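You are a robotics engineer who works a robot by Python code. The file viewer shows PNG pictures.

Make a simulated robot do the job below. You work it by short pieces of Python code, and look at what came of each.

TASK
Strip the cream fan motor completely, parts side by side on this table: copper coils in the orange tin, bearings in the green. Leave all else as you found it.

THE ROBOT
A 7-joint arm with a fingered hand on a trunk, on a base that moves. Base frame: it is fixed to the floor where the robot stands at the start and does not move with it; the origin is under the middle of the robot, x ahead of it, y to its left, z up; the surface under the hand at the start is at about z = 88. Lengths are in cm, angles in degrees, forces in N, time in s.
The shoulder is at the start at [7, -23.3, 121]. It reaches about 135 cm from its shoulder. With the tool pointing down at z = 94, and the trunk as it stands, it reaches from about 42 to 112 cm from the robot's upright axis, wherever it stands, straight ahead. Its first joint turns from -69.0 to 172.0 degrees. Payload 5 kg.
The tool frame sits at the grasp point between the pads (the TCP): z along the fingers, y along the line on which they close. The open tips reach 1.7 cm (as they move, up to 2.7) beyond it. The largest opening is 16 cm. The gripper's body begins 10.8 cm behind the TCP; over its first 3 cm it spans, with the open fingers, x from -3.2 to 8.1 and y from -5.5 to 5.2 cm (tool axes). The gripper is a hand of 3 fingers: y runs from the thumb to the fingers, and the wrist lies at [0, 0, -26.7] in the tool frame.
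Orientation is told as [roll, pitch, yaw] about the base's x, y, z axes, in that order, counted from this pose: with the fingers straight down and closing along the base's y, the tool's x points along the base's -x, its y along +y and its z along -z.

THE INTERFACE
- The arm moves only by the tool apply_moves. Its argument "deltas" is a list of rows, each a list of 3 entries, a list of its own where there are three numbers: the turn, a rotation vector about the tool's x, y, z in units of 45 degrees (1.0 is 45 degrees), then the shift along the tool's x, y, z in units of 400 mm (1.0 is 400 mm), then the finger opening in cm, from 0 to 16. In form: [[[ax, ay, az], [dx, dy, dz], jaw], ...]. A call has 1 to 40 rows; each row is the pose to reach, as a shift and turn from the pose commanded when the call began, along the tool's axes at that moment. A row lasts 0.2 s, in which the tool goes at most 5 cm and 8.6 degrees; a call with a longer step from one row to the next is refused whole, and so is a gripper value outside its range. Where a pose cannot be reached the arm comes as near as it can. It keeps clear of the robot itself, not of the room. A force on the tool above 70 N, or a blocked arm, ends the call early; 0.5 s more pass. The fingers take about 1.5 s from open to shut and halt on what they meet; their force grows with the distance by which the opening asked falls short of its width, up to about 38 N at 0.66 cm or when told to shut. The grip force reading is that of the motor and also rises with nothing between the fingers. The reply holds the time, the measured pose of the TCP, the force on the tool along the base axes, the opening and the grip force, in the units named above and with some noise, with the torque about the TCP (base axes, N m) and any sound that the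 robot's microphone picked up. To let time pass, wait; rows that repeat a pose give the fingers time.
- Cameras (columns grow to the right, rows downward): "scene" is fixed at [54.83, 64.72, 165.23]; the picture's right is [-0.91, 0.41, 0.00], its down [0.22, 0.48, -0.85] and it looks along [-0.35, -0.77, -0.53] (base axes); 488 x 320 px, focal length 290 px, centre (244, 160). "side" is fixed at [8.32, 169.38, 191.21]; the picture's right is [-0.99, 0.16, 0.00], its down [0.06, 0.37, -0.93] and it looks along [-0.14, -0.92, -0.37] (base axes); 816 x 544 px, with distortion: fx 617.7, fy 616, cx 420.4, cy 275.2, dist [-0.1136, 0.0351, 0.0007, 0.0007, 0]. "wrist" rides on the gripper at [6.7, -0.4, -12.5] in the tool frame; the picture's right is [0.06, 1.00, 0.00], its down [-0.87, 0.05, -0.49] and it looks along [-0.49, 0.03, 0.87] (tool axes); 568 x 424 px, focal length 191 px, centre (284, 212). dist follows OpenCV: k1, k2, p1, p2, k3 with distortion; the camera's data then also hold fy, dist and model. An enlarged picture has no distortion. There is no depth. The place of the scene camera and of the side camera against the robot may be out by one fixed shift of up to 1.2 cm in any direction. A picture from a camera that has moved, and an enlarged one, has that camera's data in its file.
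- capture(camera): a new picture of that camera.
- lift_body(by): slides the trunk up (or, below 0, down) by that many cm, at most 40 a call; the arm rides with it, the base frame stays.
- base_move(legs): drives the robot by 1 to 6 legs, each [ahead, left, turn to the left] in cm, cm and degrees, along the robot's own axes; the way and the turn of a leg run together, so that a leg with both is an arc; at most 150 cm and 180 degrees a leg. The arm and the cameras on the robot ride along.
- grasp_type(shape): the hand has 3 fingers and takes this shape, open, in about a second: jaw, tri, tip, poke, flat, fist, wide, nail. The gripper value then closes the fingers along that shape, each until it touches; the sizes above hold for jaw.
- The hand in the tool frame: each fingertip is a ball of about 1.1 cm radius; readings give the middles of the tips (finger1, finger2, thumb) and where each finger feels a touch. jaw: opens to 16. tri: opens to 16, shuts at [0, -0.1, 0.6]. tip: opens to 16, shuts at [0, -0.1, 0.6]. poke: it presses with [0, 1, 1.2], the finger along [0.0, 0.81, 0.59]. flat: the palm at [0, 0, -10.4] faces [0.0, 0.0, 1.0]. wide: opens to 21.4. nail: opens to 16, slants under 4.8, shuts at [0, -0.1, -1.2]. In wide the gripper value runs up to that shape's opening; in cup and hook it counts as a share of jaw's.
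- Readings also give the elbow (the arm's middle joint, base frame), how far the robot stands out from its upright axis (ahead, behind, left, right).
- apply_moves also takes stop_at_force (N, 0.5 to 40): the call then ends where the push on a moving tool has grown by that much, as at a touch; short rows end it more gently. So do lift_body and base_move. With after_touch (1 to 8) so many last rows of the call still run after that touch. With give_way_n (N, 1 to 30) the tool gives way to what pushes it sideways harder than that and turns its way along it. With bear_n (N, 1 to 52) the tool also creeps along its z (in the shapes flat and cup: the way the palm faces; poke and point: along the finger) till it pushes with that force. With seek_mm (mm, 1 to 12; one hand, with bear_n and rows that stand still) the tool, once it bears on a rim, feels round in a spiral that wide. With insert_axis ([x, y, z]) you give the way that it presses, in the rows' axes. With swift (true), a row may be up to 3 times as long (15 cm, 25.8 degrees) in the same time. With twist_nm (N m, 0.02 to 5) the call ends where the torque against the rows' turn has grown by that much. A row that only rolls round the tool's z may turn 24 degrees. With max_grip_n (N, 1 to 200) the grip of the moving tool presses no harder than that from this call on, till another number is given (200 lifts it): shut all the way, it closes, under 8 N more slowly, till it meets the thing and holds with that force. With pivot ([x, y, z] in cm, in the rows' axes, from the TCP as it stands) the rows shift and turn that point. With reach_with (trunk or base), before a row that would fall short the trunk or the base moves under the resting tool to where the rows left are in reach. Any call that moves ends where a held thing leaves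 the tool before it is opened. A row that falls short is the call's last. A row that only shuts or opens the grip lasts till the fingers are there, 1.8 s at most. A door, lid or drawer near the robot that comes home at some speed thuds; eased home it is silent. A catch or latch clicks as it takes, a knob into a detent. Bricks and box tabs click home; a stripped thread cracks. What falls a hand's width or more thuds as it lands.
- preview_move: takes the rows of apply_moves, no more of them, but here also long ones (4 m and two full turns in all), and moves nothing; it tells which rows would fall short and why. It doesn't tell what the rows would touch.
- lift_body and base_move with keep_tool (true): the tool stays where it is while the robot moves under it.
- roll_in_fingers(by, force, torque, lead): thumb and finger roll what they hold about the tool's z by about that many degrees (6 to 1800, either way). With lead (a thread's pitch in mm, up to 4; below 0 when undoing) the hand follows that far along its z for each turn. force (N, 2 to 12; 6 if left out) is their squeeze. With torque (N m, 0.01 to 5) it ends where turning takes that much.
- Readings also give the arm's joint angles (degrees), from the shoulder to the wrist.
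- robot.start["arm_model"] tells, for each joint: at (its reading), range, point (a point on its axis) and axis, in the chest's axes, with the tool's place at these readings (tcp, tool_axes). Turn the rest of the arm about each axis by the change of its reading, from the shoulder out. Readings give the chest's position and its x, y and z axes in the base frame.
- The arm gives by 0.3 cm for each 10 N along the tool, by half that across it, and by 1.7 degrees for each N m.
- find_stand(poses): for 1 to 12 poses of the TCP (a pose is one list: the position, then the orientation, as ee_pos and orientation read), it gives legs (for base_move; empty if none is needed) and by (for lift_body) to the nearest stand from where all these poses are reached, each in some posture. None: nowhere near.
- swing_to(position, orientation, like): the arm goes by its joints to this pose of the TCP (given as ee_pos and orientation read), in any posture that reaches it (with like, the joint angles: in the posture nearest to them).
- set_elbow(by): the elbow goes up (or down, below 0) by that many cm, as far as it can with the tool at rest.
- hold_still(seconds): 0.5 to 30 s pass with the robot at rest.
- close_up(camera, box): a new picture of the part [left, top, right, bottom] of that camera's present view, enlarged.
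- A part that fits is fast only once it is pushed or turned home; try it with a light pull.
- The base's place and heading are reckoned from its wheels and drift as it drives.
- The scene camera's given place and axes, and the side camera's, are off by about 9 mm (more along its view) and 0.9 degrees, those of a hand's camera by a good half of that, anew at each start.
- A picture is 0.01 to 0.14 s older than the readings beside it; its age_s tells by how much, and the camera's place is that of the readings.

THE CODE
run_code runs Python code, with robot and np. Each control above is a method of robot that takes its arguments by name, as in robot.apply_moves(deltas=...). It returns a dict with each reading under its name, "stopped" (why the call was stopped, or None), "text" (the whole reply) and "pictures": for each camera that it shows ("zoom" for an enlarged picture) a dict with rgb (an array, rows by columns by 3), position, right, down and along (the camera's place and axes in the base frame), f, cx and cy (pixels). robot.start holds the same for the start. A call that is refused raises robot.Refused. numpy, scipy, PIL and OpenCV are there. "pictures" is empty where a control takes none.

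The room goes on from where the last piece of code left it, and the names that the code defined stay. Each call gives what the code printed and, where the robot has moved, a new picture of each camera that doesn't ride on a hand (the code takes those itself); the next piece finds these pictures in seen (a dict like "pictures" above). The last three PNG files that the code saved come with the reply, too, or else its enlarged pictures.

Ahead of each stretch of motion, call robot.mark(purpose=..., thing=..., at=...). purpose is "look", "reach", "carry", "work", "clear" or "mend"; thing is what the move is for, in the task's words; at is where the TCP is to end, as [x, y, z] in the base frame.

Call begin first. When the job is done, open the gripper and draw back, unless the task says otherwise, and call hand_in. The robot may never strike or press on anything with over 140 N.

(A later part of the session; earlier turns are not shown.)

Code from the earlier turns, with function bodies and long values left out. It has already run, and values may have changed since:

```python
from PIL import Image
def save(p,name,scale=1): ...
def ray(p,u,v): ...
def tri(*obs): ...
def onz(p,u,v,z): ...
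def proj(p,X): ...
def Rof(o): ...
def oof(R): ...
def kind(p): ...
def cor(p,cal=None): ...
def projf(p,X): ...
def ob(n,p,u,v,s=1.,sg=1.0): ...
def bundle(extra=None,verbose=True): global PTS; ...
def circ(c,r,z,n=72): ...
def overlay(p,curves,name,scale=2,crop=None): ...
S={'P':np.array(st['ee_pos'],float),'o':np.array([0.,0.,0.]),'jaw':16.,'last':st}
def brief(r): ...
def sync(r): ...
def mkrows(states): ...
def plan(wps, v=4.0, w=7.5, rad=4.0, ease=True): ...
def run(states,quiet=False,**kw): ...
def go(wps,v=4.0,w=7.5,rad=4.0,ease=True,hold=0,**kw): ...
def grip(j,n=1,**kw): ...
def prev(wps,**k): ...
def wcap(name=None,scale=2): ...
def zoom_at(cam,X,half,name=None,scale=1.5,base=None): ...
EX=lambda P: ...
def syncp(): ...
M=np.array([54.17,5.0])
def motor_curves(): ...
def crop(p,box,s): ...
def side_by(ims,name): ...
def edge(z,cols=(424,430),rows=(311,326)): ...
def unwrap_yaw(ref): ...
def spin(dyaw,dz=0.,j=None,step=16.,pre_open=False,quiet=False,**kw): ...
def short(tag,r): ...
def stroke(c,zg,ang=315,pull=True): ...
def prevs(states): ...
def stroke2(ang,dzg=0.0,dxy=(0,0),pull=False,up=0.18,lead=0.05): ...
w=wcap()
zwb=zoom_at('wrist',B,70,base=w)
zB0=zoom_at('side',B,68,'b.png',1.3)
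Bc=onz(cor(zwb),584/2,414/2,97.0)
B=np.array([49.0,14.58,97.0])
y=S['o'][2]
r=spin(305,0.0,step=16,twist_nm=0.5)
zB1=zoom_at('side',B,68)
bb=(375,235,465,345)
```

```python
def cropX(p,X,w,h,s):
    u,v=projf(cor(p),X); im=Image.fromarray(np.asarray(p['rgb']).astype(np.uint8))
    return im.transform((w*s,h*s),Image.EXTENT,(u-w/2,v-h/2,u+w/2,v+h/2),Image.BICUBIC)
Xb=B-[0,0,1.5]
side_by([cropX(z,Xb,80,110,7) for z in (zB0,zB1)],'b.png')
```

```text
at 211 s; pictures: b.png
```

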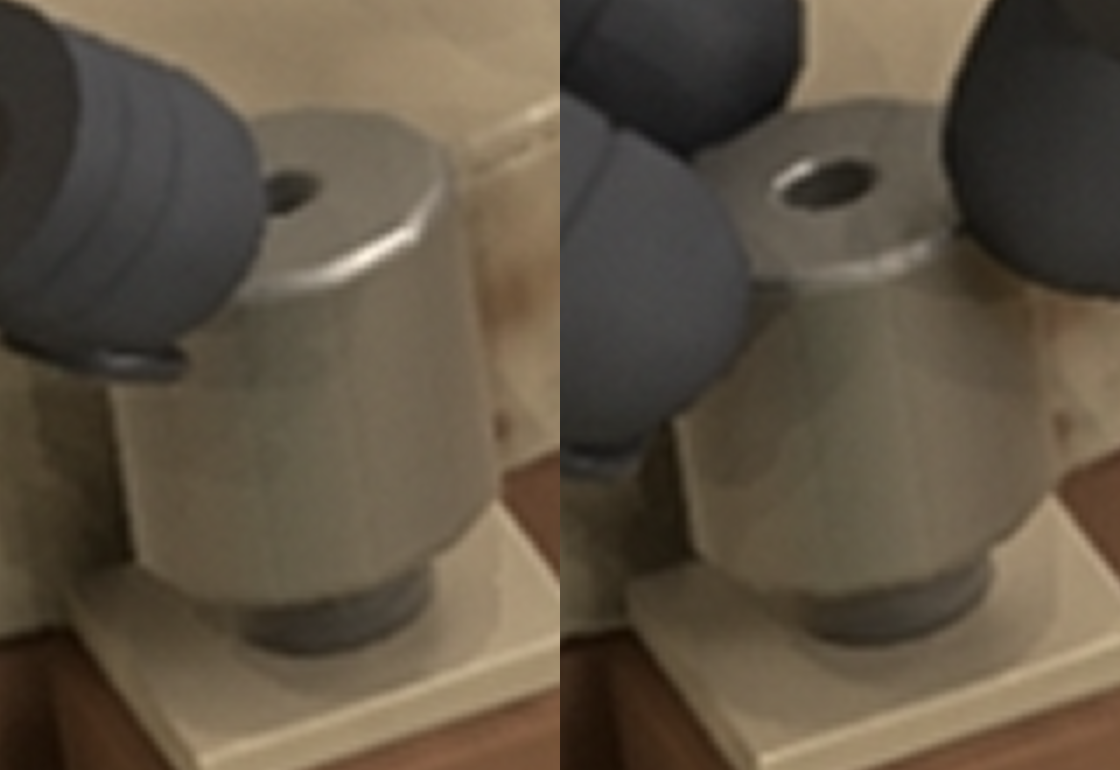

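```python
zz=[zB1]
for k in range(3):
    res=stroke2(305,dzg=(0.0 if k==0 else -0.06))
    zz.append(zoom_at('side',B,68)); print(res)
    if res!='held': break
side_by([cropX(z,Xb,80,110,4) for z in zz],'b.png')
print(S['last']['touch'],S['last']['fingertips'])
```

```text
back  216.8 [49.02, 14.76, 98.04] [0.0, 0.1, -38.2] F [-0.2, 0.4, -0.3] T [0.0, 0.02, 0.03] gap 3.22 g 0.1 j7 156.5 
grip  218.3 [49.09, 14.77, 97.79] [0.0, 0.0, -37.9] F [0.4, 1.6, -0.2] T [0.0, -0.03, 0.02] gap 1.57 g 6.7 j7 156.3 
turn  222.3 [49.2, 14.79, 98.14] [0.3, 0.0, -93.2] F [1.4, 1.1, 2.4] T [0.03, -0.03, -0.01] gap 1.27 g 15.5 j7 -143.8 
held
back  227.0 [49.27, 14.7, 98.08] [0.0, 0.0, -38.3] F [0.2, 0.2, 0.2] T [0.01, 0.02, 0.0] gap 3.21 g 0.0 j7 156.4 
grip  229.1 [49.26, 14.68, 97.66] [-0.2, 0.1, -37.9] F [-0.2, 0.4, 0.9] T [-0.02, 0.01, -0.03] gap 1.55 g 11.3 j7 156.3 
turn  233.3 [49.17, 14.69, 97.75] [0.1, -0.2, -92.9] F [1.8, 2.1, 2.4] T [0.05, -0.02, 0.01] gap 1.14 g 16.2 j7 -144.3 
held
back  238.1 [49.06, 14.68, 97.91] [-0.1, 0.0, -38.2] F [-0.4, -0.2, -0.6] T [0.02, -0.02, 0.05] gap 3.22 g 0.0 j7 156.4 
grip  239.6 [48.96, 14.58, 97.66] [-0.1, 0.0, -37.9] F [0.9, 1.0, 1.3] T [-0.01, -0.04, -0.02] gap 1.44 g 8.6 j7 156.2 
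turn  243.6 [49.13, 14.92, 97.86] [-0.1, -0.2, -92.9] F [-0.1, 5.0, -1.4] T [0.11, -0.03, 0.01] gap 1.12 g 15.7 j7 -144.4 
held
[[0.88, 0.75, 1.39], [-0.9, 0.98, 1.4], [-0.01, -1.07, 0.59]] [[1.57, 0.94, 0.57], [-1.52, 1.39, 0.59], [0.02, -1.61, 0.34]]
at 244 s; pictures: scene, side, b.png
```

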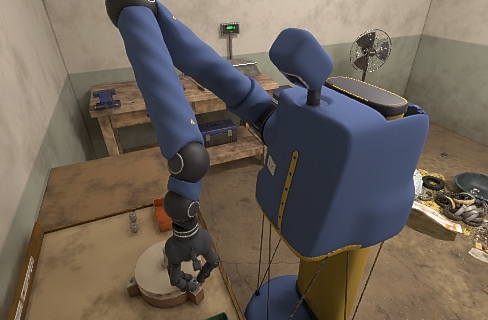

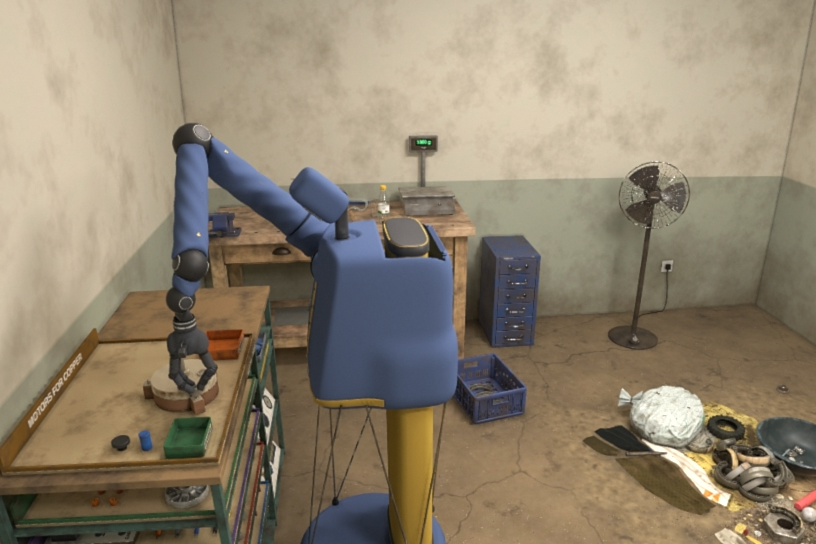

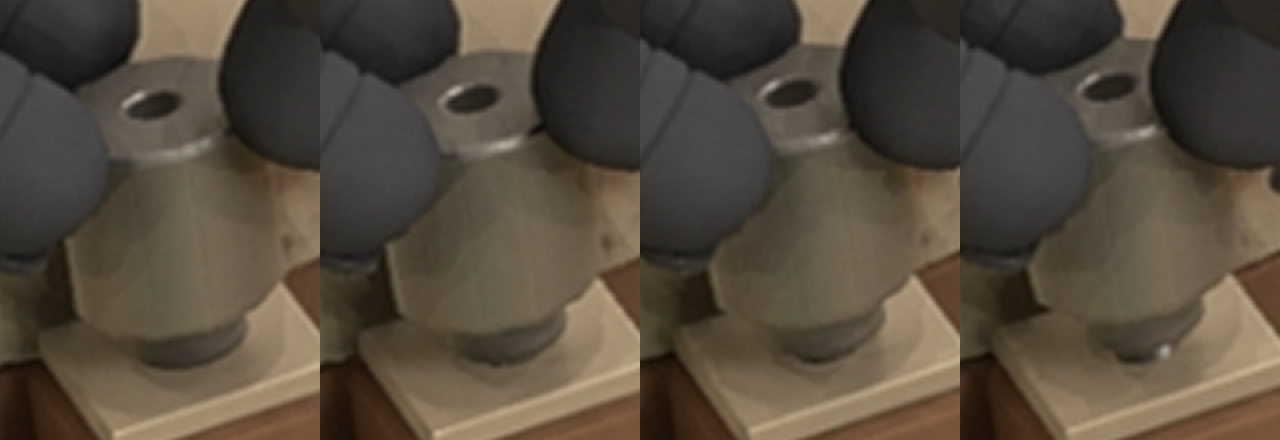

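```python
res=stroke2(305,dzg=-0.02,pull=True,lead=0.08); print(res)
zz.append(zoom_at('side',B,68)); side_by([cropX(z,Xb,100,140,5) for z in zz[-2:]],'b.png')
print(S['last'].get('touch'),S['last']['fingertips'])
```

```text
back  248.8 [48.88, 14.67, 97.95] [0.0, 0.0, -38.1] F [0.4, 0.8, 0.7] T [-0.02, 0.02, 0.03] gap 3.23 g 0.0 j7 156.4 
grip  250.3 [48.99, 14.77, 97.82] [0.0, 0.0, -37.9] F [0.8, 1.6, 0.1] T [0.01, -0.02, 0.0] gap 1.57 g 3.4 j7 156.3 
turn  254.3 [49.14, 14.62, 97.83] [0.3, 0.0, -92.8] F [0.2, 1.7, -0.2] T [0.07, -0.02, 0.01] gap 1.45 g 15.4 j7 -144.4 
pull  255.6 [49.05, 14.72, 98.39] [0.3, 0.1, -93.0] F [0.8, 0.4, -0.5] T [0.02, -0.04, 0.01] gap 1.41 g 16.4 j7 -144.2 
free
[[0.91, 0.55, 0.61], [-1.11, 1.01, 0.59], [-0.13, -1.26, 0.42]] [[1.45, 0.97, 0.7], [-1.53, 1.59, 0.56], [0.08, -2.1, 0.39]]
at 256 s; pictures: scene, side, b.png
```

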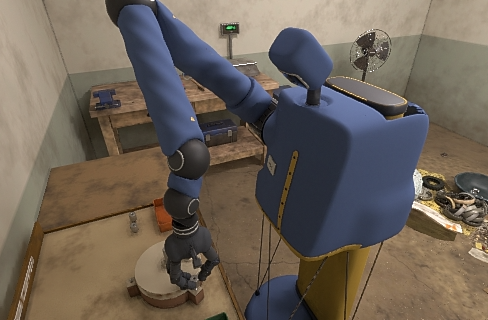

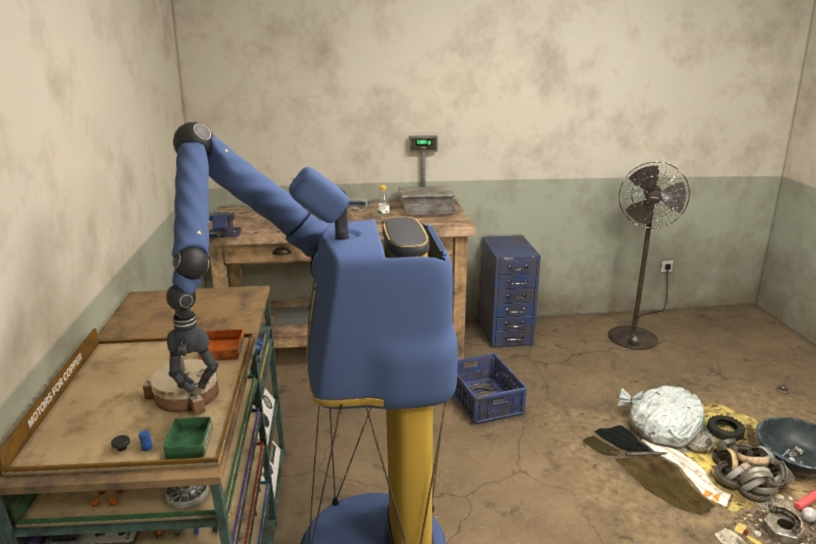

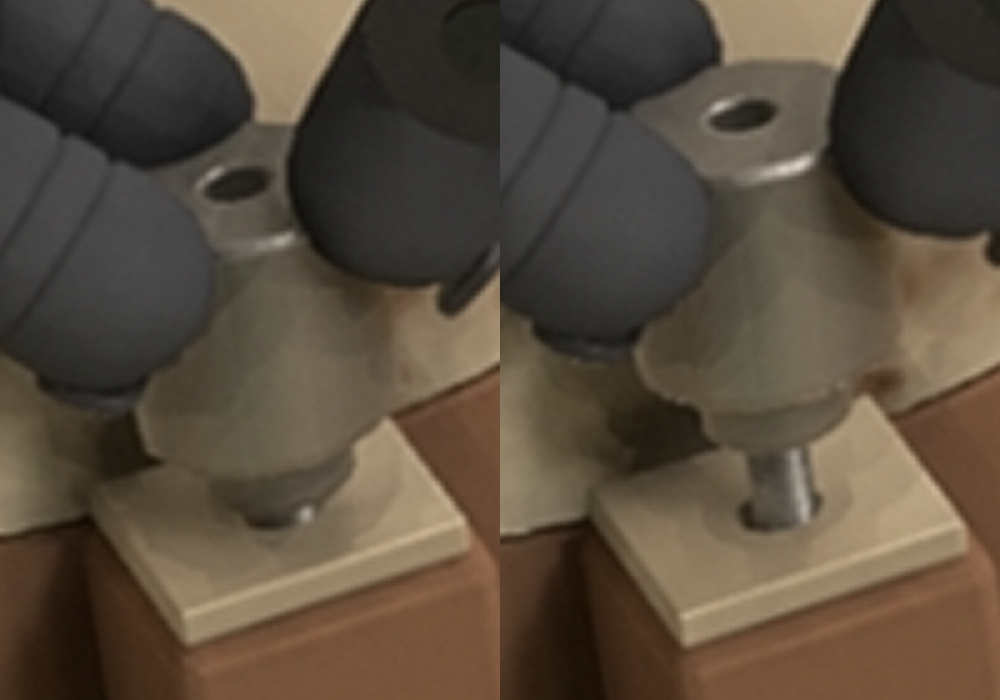

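```python
syncp()
robot.mark(purpose='carry',thing='left cover nut to the table',at=[62,-14,92.8])
r=go([dict(z=101,v=1.5,r=0.5),dict(z=108.5,yaw=245,r=3),dict(p=[61,-11.5,108.5],yaw=130),dict(p=[62,-14,100],yaw=100),dict(z=93.7,yaw=90)],w=8.4,rad=4)
r=go([dict(z=92.0)],v=0.25,ease=False,stop_at_force=2.0)
zq=zoom_at('scene',[62,-14,92],41,'a.png',2)
```

```text
stopped: None | clock: 261.1 | ee_pos: [61.97, -14.26, 93.92] | orientation: [0.1, 0.4, 90.2] | contact_force: [-0.5, -0.1, -0.2] | torque: [-0.02, 0.0, 0.01] | finger_gap: 1.47 | grasp_force: 11.2 | fingertips: [[1.45, 0.97, 0.7], [-1.53, 1.59, 0.56], [0.08, -2.1, 0.39]] | joint angles: [126.8, 31.4, -125.9, 125.2, -61.1, 16.8, -1.9] {'touch': [[0.77, 0.59, 0.63], [-0.99, 1.03, 0.55], [-0.11, -1.09, 0.39]], "joints allow a turn about the tool's z of": [170.0, -170.0]}
stopped: stopped in row 6: the force on the tool changed by as much as was asked; the commanded pose now lies on the row's line, as far along as the tool got | clock: 262.8 | ee_pos: [62.11, -14.14, 92.82] | orientation: [0.1, 0.5, 90.2] | contact_force: [-0.1, -0.2, -1.5] | torque: [-0.03, 0.0, 0.01] | finger_gap: 1.48 | grasp_force: 13.1 | fingertips: [[1.45, 0.97, 0.7], [-1.53, 1.59, 0.56], [0.08, -2.1, 0.39]] | joint angles: [125.8, 31.2, -126.0, 125.1, -60.9, 15.9, -2.0] {'touch': [[0.81, 0.62, 0.58], [-1.08, 0.98, 0.6], [-0.16, -1.1, 0.48]], "joints allow a turn about the tool's z of": [170.0, -170.0], 'stopped in row 6': "the force on the tool changed by as much as was asked; the commanded pose now lies on the row's line, as far along as the tool got"}
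at 263 s; pictures: scene, side, a.png
```

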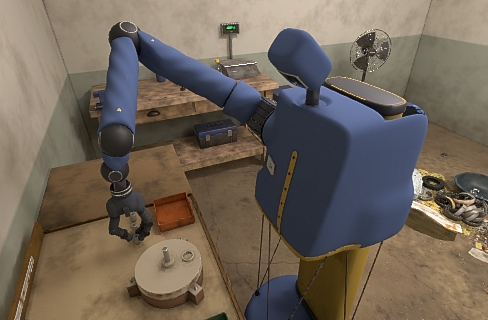

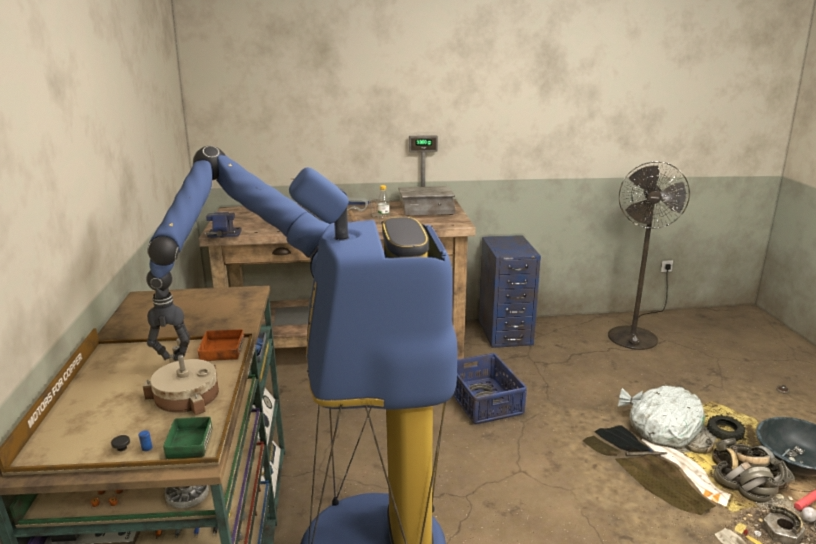

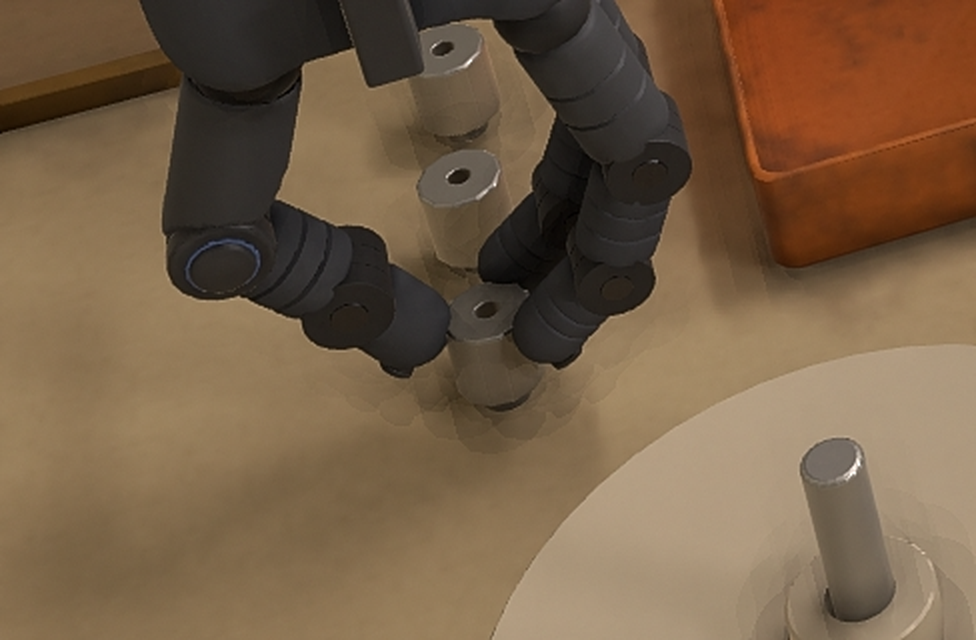

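```python
robot.mark(purpose='clear',thing='left cover nut',at=[62,-14,97])
r=grip(3.2,quiet=True)
M=np.array([54.2,5.08])
robot.mark(purpose='reach',thing='cream cover, by its central boss',at=[M[0],M[1],97.7])
r=go([dict(z=96,yaw=90,r=1.5),dict(p=[60,-9,107],yaw=60,j=5),dict(p=[M[0],M[1],107.5],yaw=10,j=5.6,r=2.5),dict(z=100,yaw=0)],w=8.4,rad=4)
w=wcap(); zwm=zoom_at('wrist',[M[0],M[1],98],80,base=w); overlay(zwm,[circ(M,1.85,97.5),circ(M,0.7,102.2),circ(M,9.35,96)],'a.png',2)
zoom_at('side',[M[0],M[1],97],68,'b.png',1.3)
```

```text
stopped: None | clock: 267.7 | ee_pos: [54.11, 5.14, 100.07] | orientation: [0.2, 0.0, 0.0] | contact_force: [-0.4, 0.1, -0.1] | torque: [-0.03, 0.0, -0.01] | finger_gap: 5.46 | grasp_force: 0.0 | fingertips: [[1.45, 3.82, 0.74], [-1.52, 3.8, 0.56], [0.0, -4.0, 0.53]] | joint angles: [124.7, 16.0, -107.9, 125.5, -64.2, 22.5, 109.4] {"joints allow a turn about the tool's z of": [60.0, -280.0]}
at 268 s; pictures: scene, side, a.png, b.png
```

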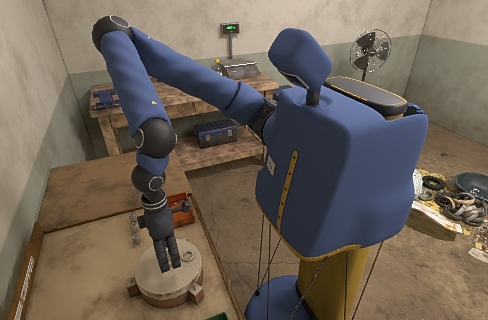

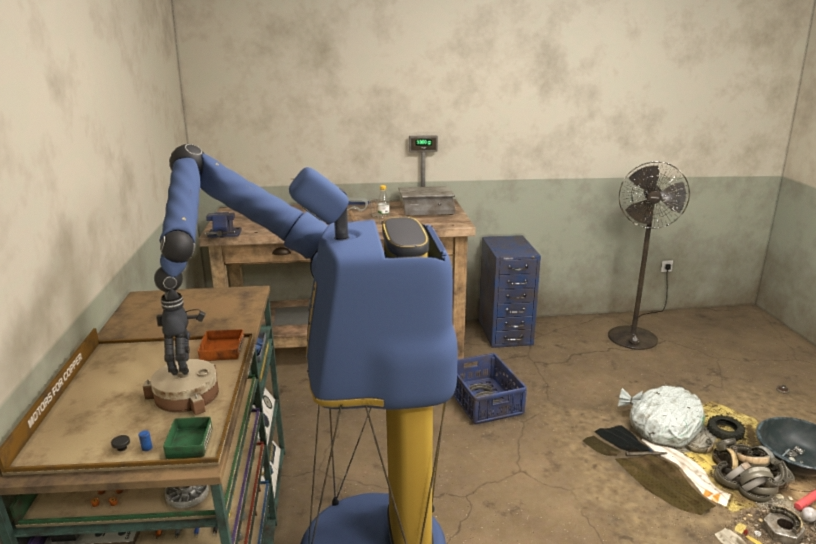

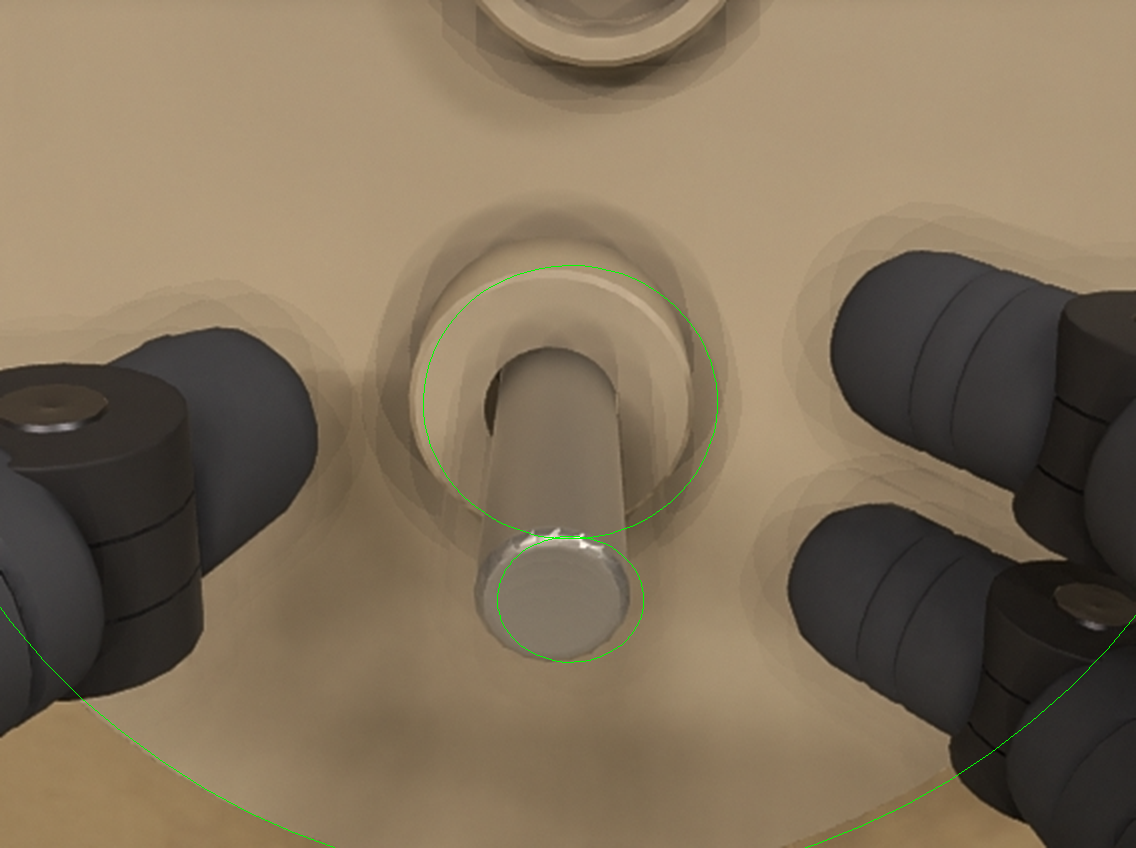

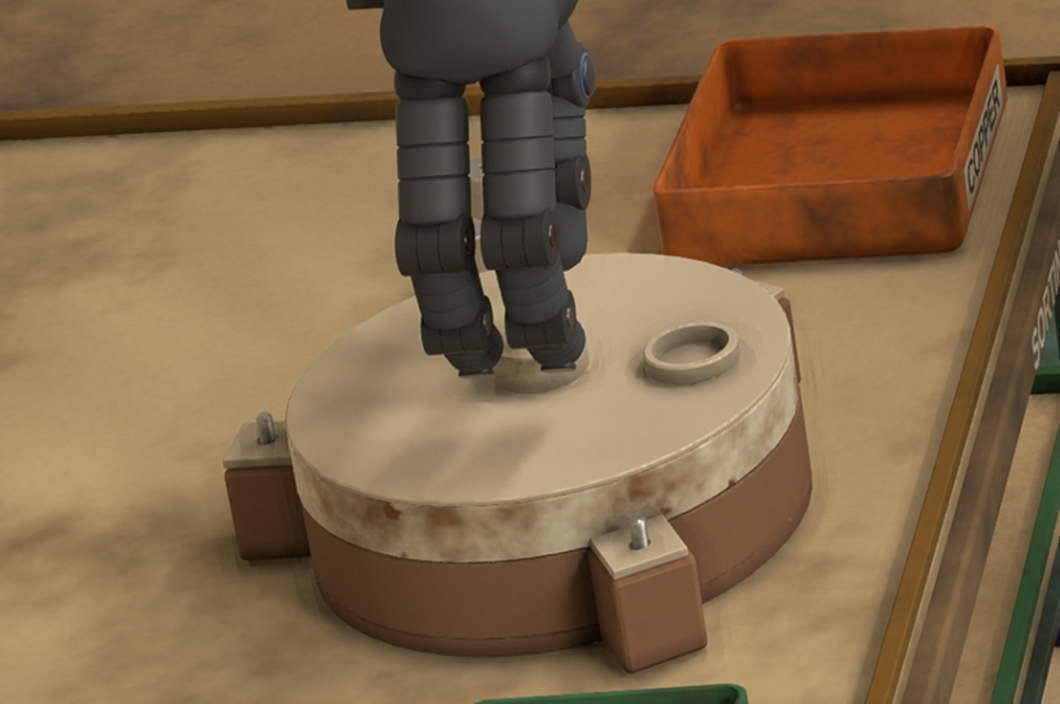

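```python
Mc=onz(cor(zwm),552/2,403/2,97.5); print(Mc)
syncp()
r=go([dict(p=[54.22,4.8,98.2],j=4.6)],v=1.2,quiet=True); short('down',r)
r=go([dict(z=97.2)],v=0.2,ease=False,stop_at_force=2.0)
r=grip(0,n=2,max_grip_n=25)
zoom_at('wrist',[M[0],M[1],97.5],80,'a.png',1.5,base=wcap())
```

```text
[54.13  4.84 97.5 ]
down  268.7 [54.3, 4.86, 98.26] [0.2, 0.0, 0.1] F [0.4, 0.1, 0.2] T [0.02, 0.0, -0.01] gap 4.3 g 0.1 j7 109.3 
stopped: stopped in row 5: the force on the tool changed by as much as was asked; the commanded pose now lies on the row's line, as far along as the tool got | clock: 270.2 | ee_pos: [54.28, 4.79, 97.87] | orientation: [0.2, -0.1, 0.1] | contact_force: [-0.3, 1.0, 1.0] | torque: [0.01, 0.01, -0.01] | finger_gap: 4.52 | grasp_force: 0.1 | fingertips: [[1.54, 3.3, 0.63], [-1.5, 3.26, 0.51], [0.0, -3.47, 0.49]] | joint angles: [122.9, 16.0, -108.9, 125.8, -64.0, 20.0, 109.2] {"joints allow a turn about the tool's z of": [60.0, -280.0], 'stopped in row 5': "the force on the tool changed by as much as was asked; the commanded pose now lies on the row's line, as far along as the tool got"}
stopped: None | clock: 271.6 | ee_pos: [54.22, 4.92, 97.77] | orientation: [0.2, -0.1, 0.1] | contact_force: [-0.6, -0.8, 0.6] | torque: [-0.03, -0.01, -0.01] | finger_gap: 2.66 | grasp_force: 17.2 | fingertips: [[1.55, 2.19, 0.59], [-1.5, 2.26, 0.53], [0.01, -2.39, 0.44]] | joint angles: [122.8, 16.0, -108.9, 125.9, -64.0, 20.0, 109.4] {'mean force': [-0.15, -0.13, 0.44], 'touch': [[1.02, 1.45, 0.55], [-1.14, 1.71, 0.59], [-0.21, -1.66, 0.6]], "joints allow a turn about the tool's z of": [60.0, -280.0]}
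at 272 s; pictures: scene, side, a.png
```

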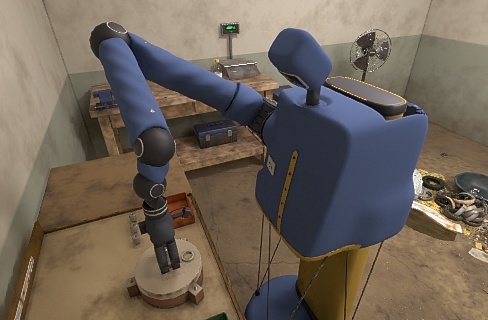

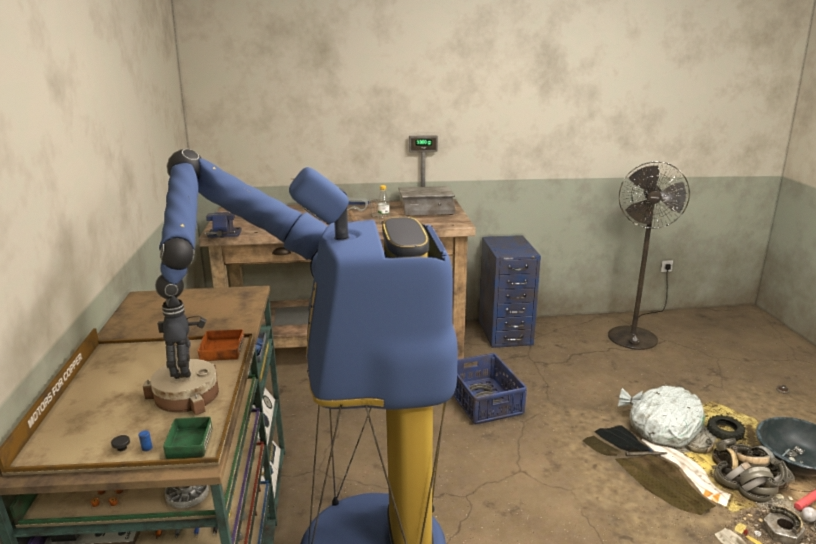

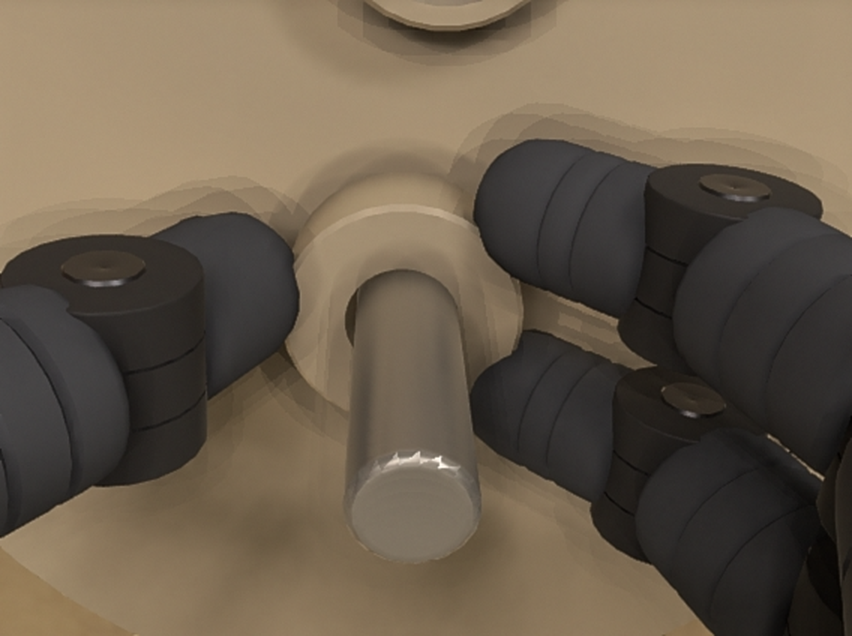

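```python
robot.mark(purpose='work',thing='cream cover: lift it off the studs and shaft',at=[54.22,4.85,109])
r=go([dict(z=S['P'][2]+1.8)],v=0.3,ease=False,stop_at_force=18)
zoom_at('wrist',[M[0],M[1],99],80,'a.png',1.5,base=wcap())
zoom_at('side',[M[0],M[1],97],68,'b.png',1.3)
```

```text
stopped: None | clock: 273.5 | ee_pos: [54.36, 4.68, 99.61] | orientation: [0.2, 0.0, 0.1] | contact_force: [-1.0, 0.8, -3.9] | torque: [0.0, 0.03, 0.01] | finger_gap: 2.6 | grasp_force: 25.3 | fingertips: [[1.55, 2.19, 0.59], [-1.51, 2.35, 0.56], [0.01, -2.39, 0.44]] | joint angles: [124.0, 16.6, -107.9, 125.6, -64.7, 21.9, 108.8] {'touch': [[1.05, 1.61, 0.52], [-1.19, 1.7, 0.68], [-0.06, -1.62, 0.48]], "joints allow a turn about the tool's z of": [60.0, -280.0]}
at 273 s; pictures: scene, side, a.png, b.png
```

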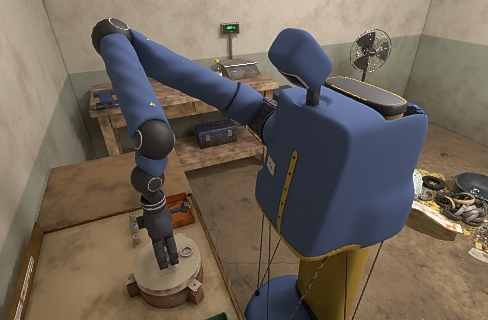

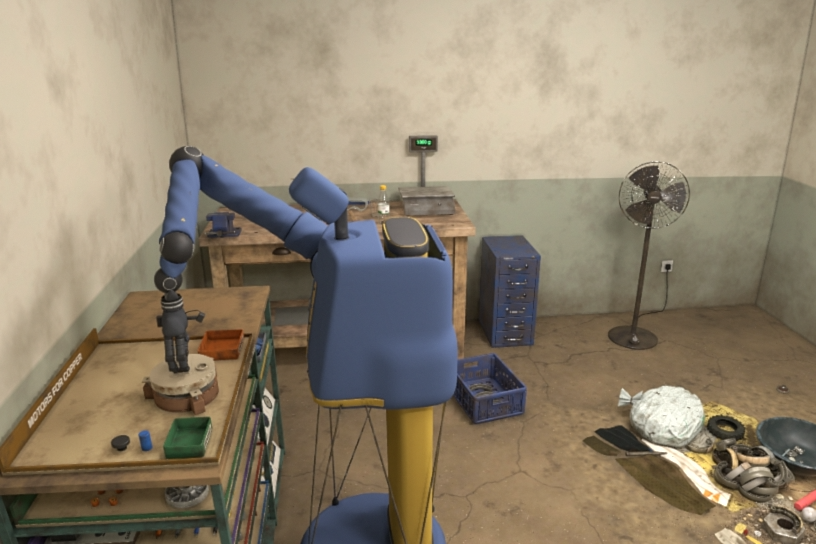

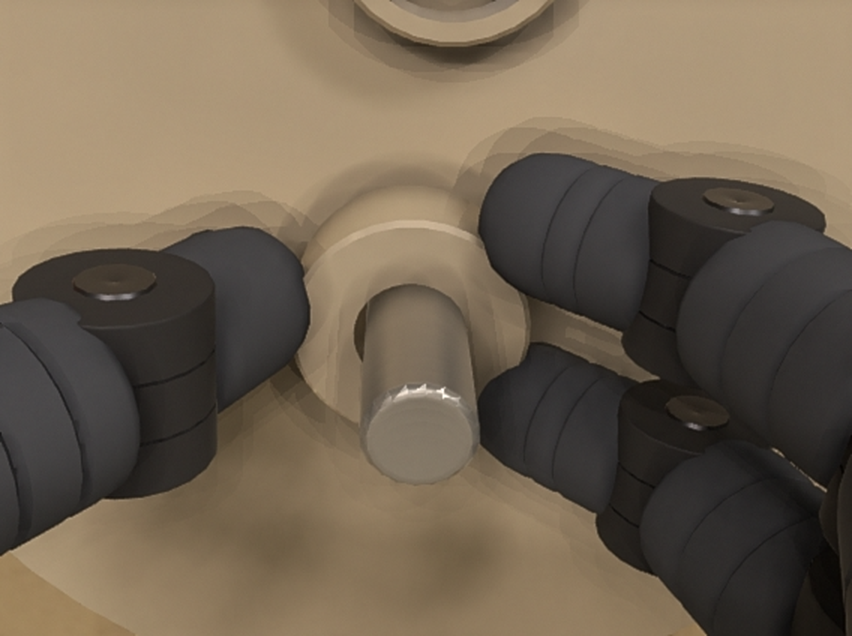

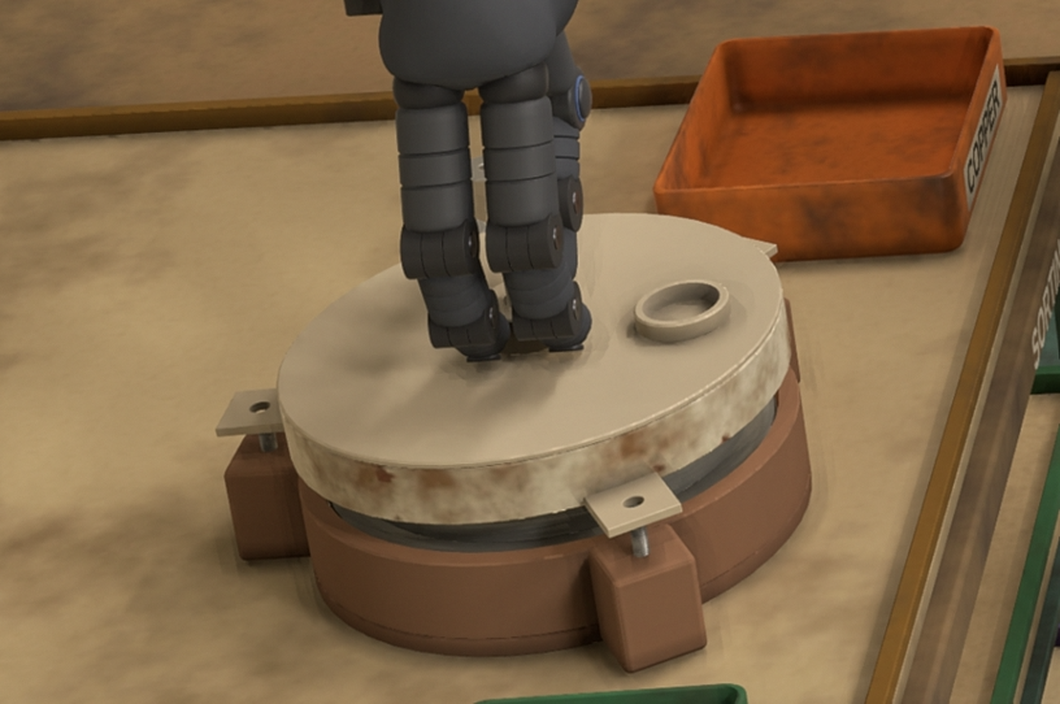

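```python
r=go([dict(p=S['P']+[-0.03,0.08,9.4])],v=0.5,ease=False,stop_at_force=8)
zoom_at('side',[M[0],M[1],99],68,'b.png',1.3); zoom_at('scene',[M[0],M[1],98],50,'c.png',2)
```

```text
stopped: None | clock: 277.6 | ee_pos: [54.35, 4.98, 109.07] | orientation: [0.3, -0.1, 0.1] | contact_force: [-0.4, -0.6, -3.8] | torque: [0.02, 0.02, 0.03] | finger_gap: 2.59 | grasp_force: 24.9 | fingertips: [[1.54, 2.16, 0.65], [-1.51, 2.35, 0.56], [0.01, -2.39, 0.44]] | joint angles: [130.6, 18.1, -103.8, 123.0, -67.5, 31.6, 106.7] {'touch': [[1.06, 1.58, 0.68], [-1.24, 1.71, 0.66], [-0.14, -1.64, 0.49]], "joints allow a turn about the tool's z of": [60.0, -280.0]}
at 278 s; pictures: scene, side, b.png, c.png
```

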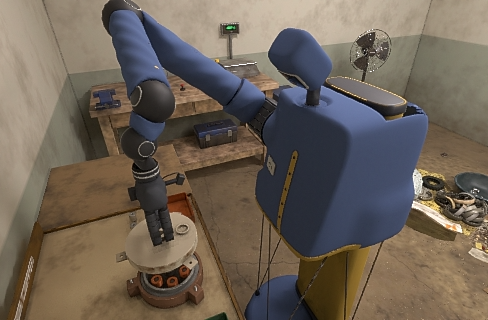

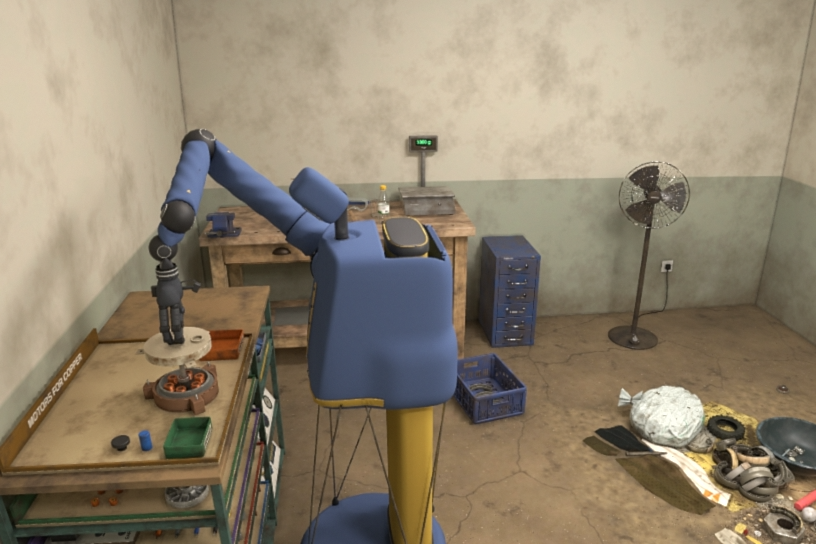

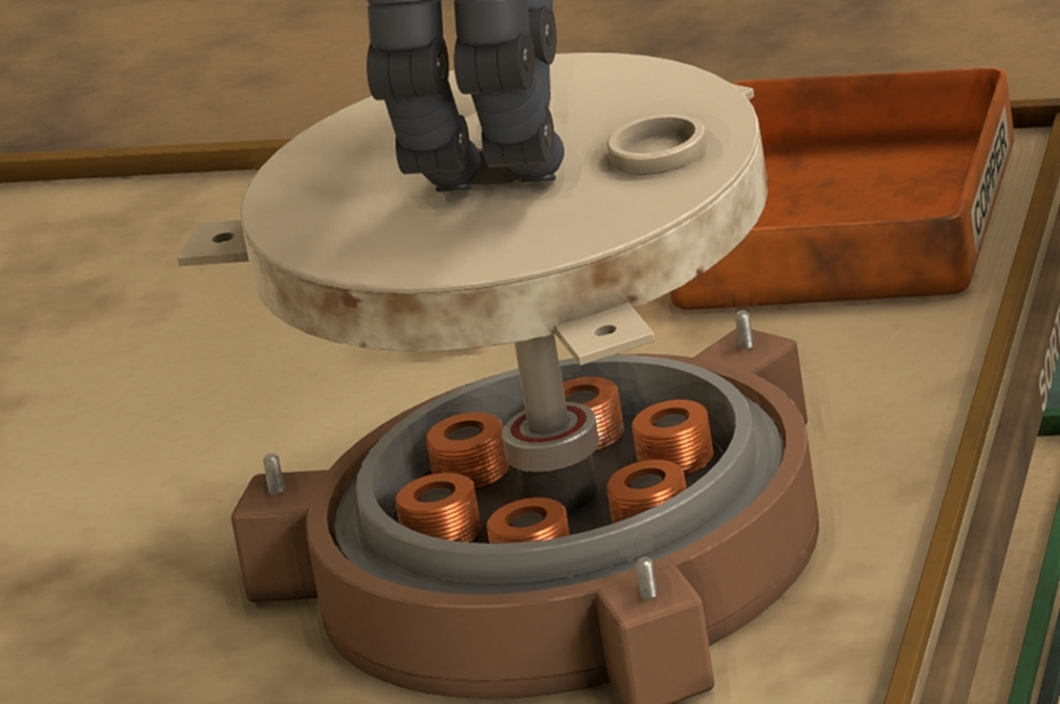

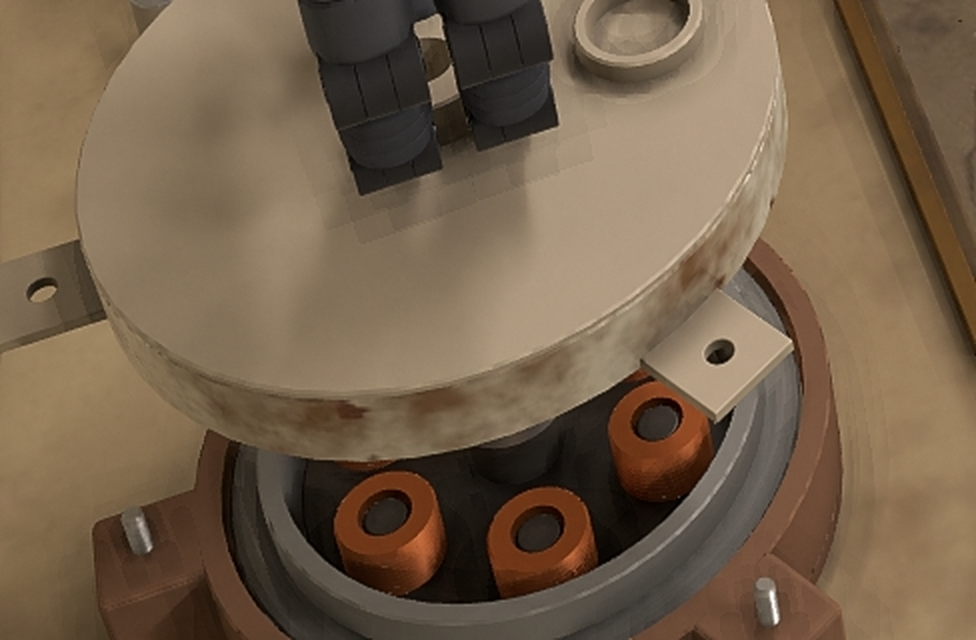

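```python
syncp()
robot.mark(purpose='carry',thing='cream cover to the table',at=[79.3,20,93.8])
r=go([dict(p=[79.3,20,108],yaw=-20),dict(z=94.8)],v=3,rad=6)
r=go([dict(z=93.0)],v=0.25,ease=False,stop_at_force=4.5)
zoom_at('side',[79,20,92],68,'a.png',1.3)
zi=zoom_at('side',[M[0],M[1],94],68,'b.png',1.6); zj=zoom_at('scene',[M[0],M[1],94],41,'c.png',2.5)
```

```text
stopped: None | clock: 281.3 | ee_pos: [79.15, 19.93, 94.44] | orientation: [0.1, 0.1, -20.1] | contact_force: [0.8, -0.2, -3.4] | torque: [0.0, 0.01, -0.02] | finger_gap: 2.53 | grasp_force: 24.8 | fingertips: [[1.54, 2.16, 0.65], [-1.51, 2.35, 0.56], [0.01, -2.39, 0.44]] | joint angles: [115.3, -3.1, -117.0, 80.8, -65.7, 29.0, 104.4] {'touch': [[1.03, 1.48, 0.54], [-1.24, 1.69, 0.62], [-0.22, -1.64, 0.47]], "joints allow a turn about the tool's z of": [70.0, -300.0]}
stopped: stopped in row 7: the force on the tool changed by as much as was asked; the commanded pose now lies on the row's line, as far along as the tool got | clock: 283.2 | ee_pos: [79.28, 19.9, 93.67] | orientation: [0.3, -0.1, -20.1] | contact_force: [-0.7, 0.7, -1.4] | torque: [0.05, -0.04, 0.03] | finger_gap: 2.53 | grasp_force: 25.3 | fingertips: [[1.54, 2.16, 0.65], [-1.51, 2.35, 0.56], [0.01, -2.39, 0.44]] | joint angles: [114.6, -3.0, -117.1, 80.8, -65.4, 28.2, 104.4] {'touch': [[1.03, 1.53, 0.58], [-1.21, 1.77, 0.58], [-0.29, -1.59, 0.4]], "joints allow a turn about the tool's z of": [70.0, -300.0], 'stopped in row 7': "the force on the tool changed by as much as was asked; the commanded pose now lies on the row's line, as far along as the tool got"}
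at 283 s; pictures: scene, side, a.png, b.png, c.png
```

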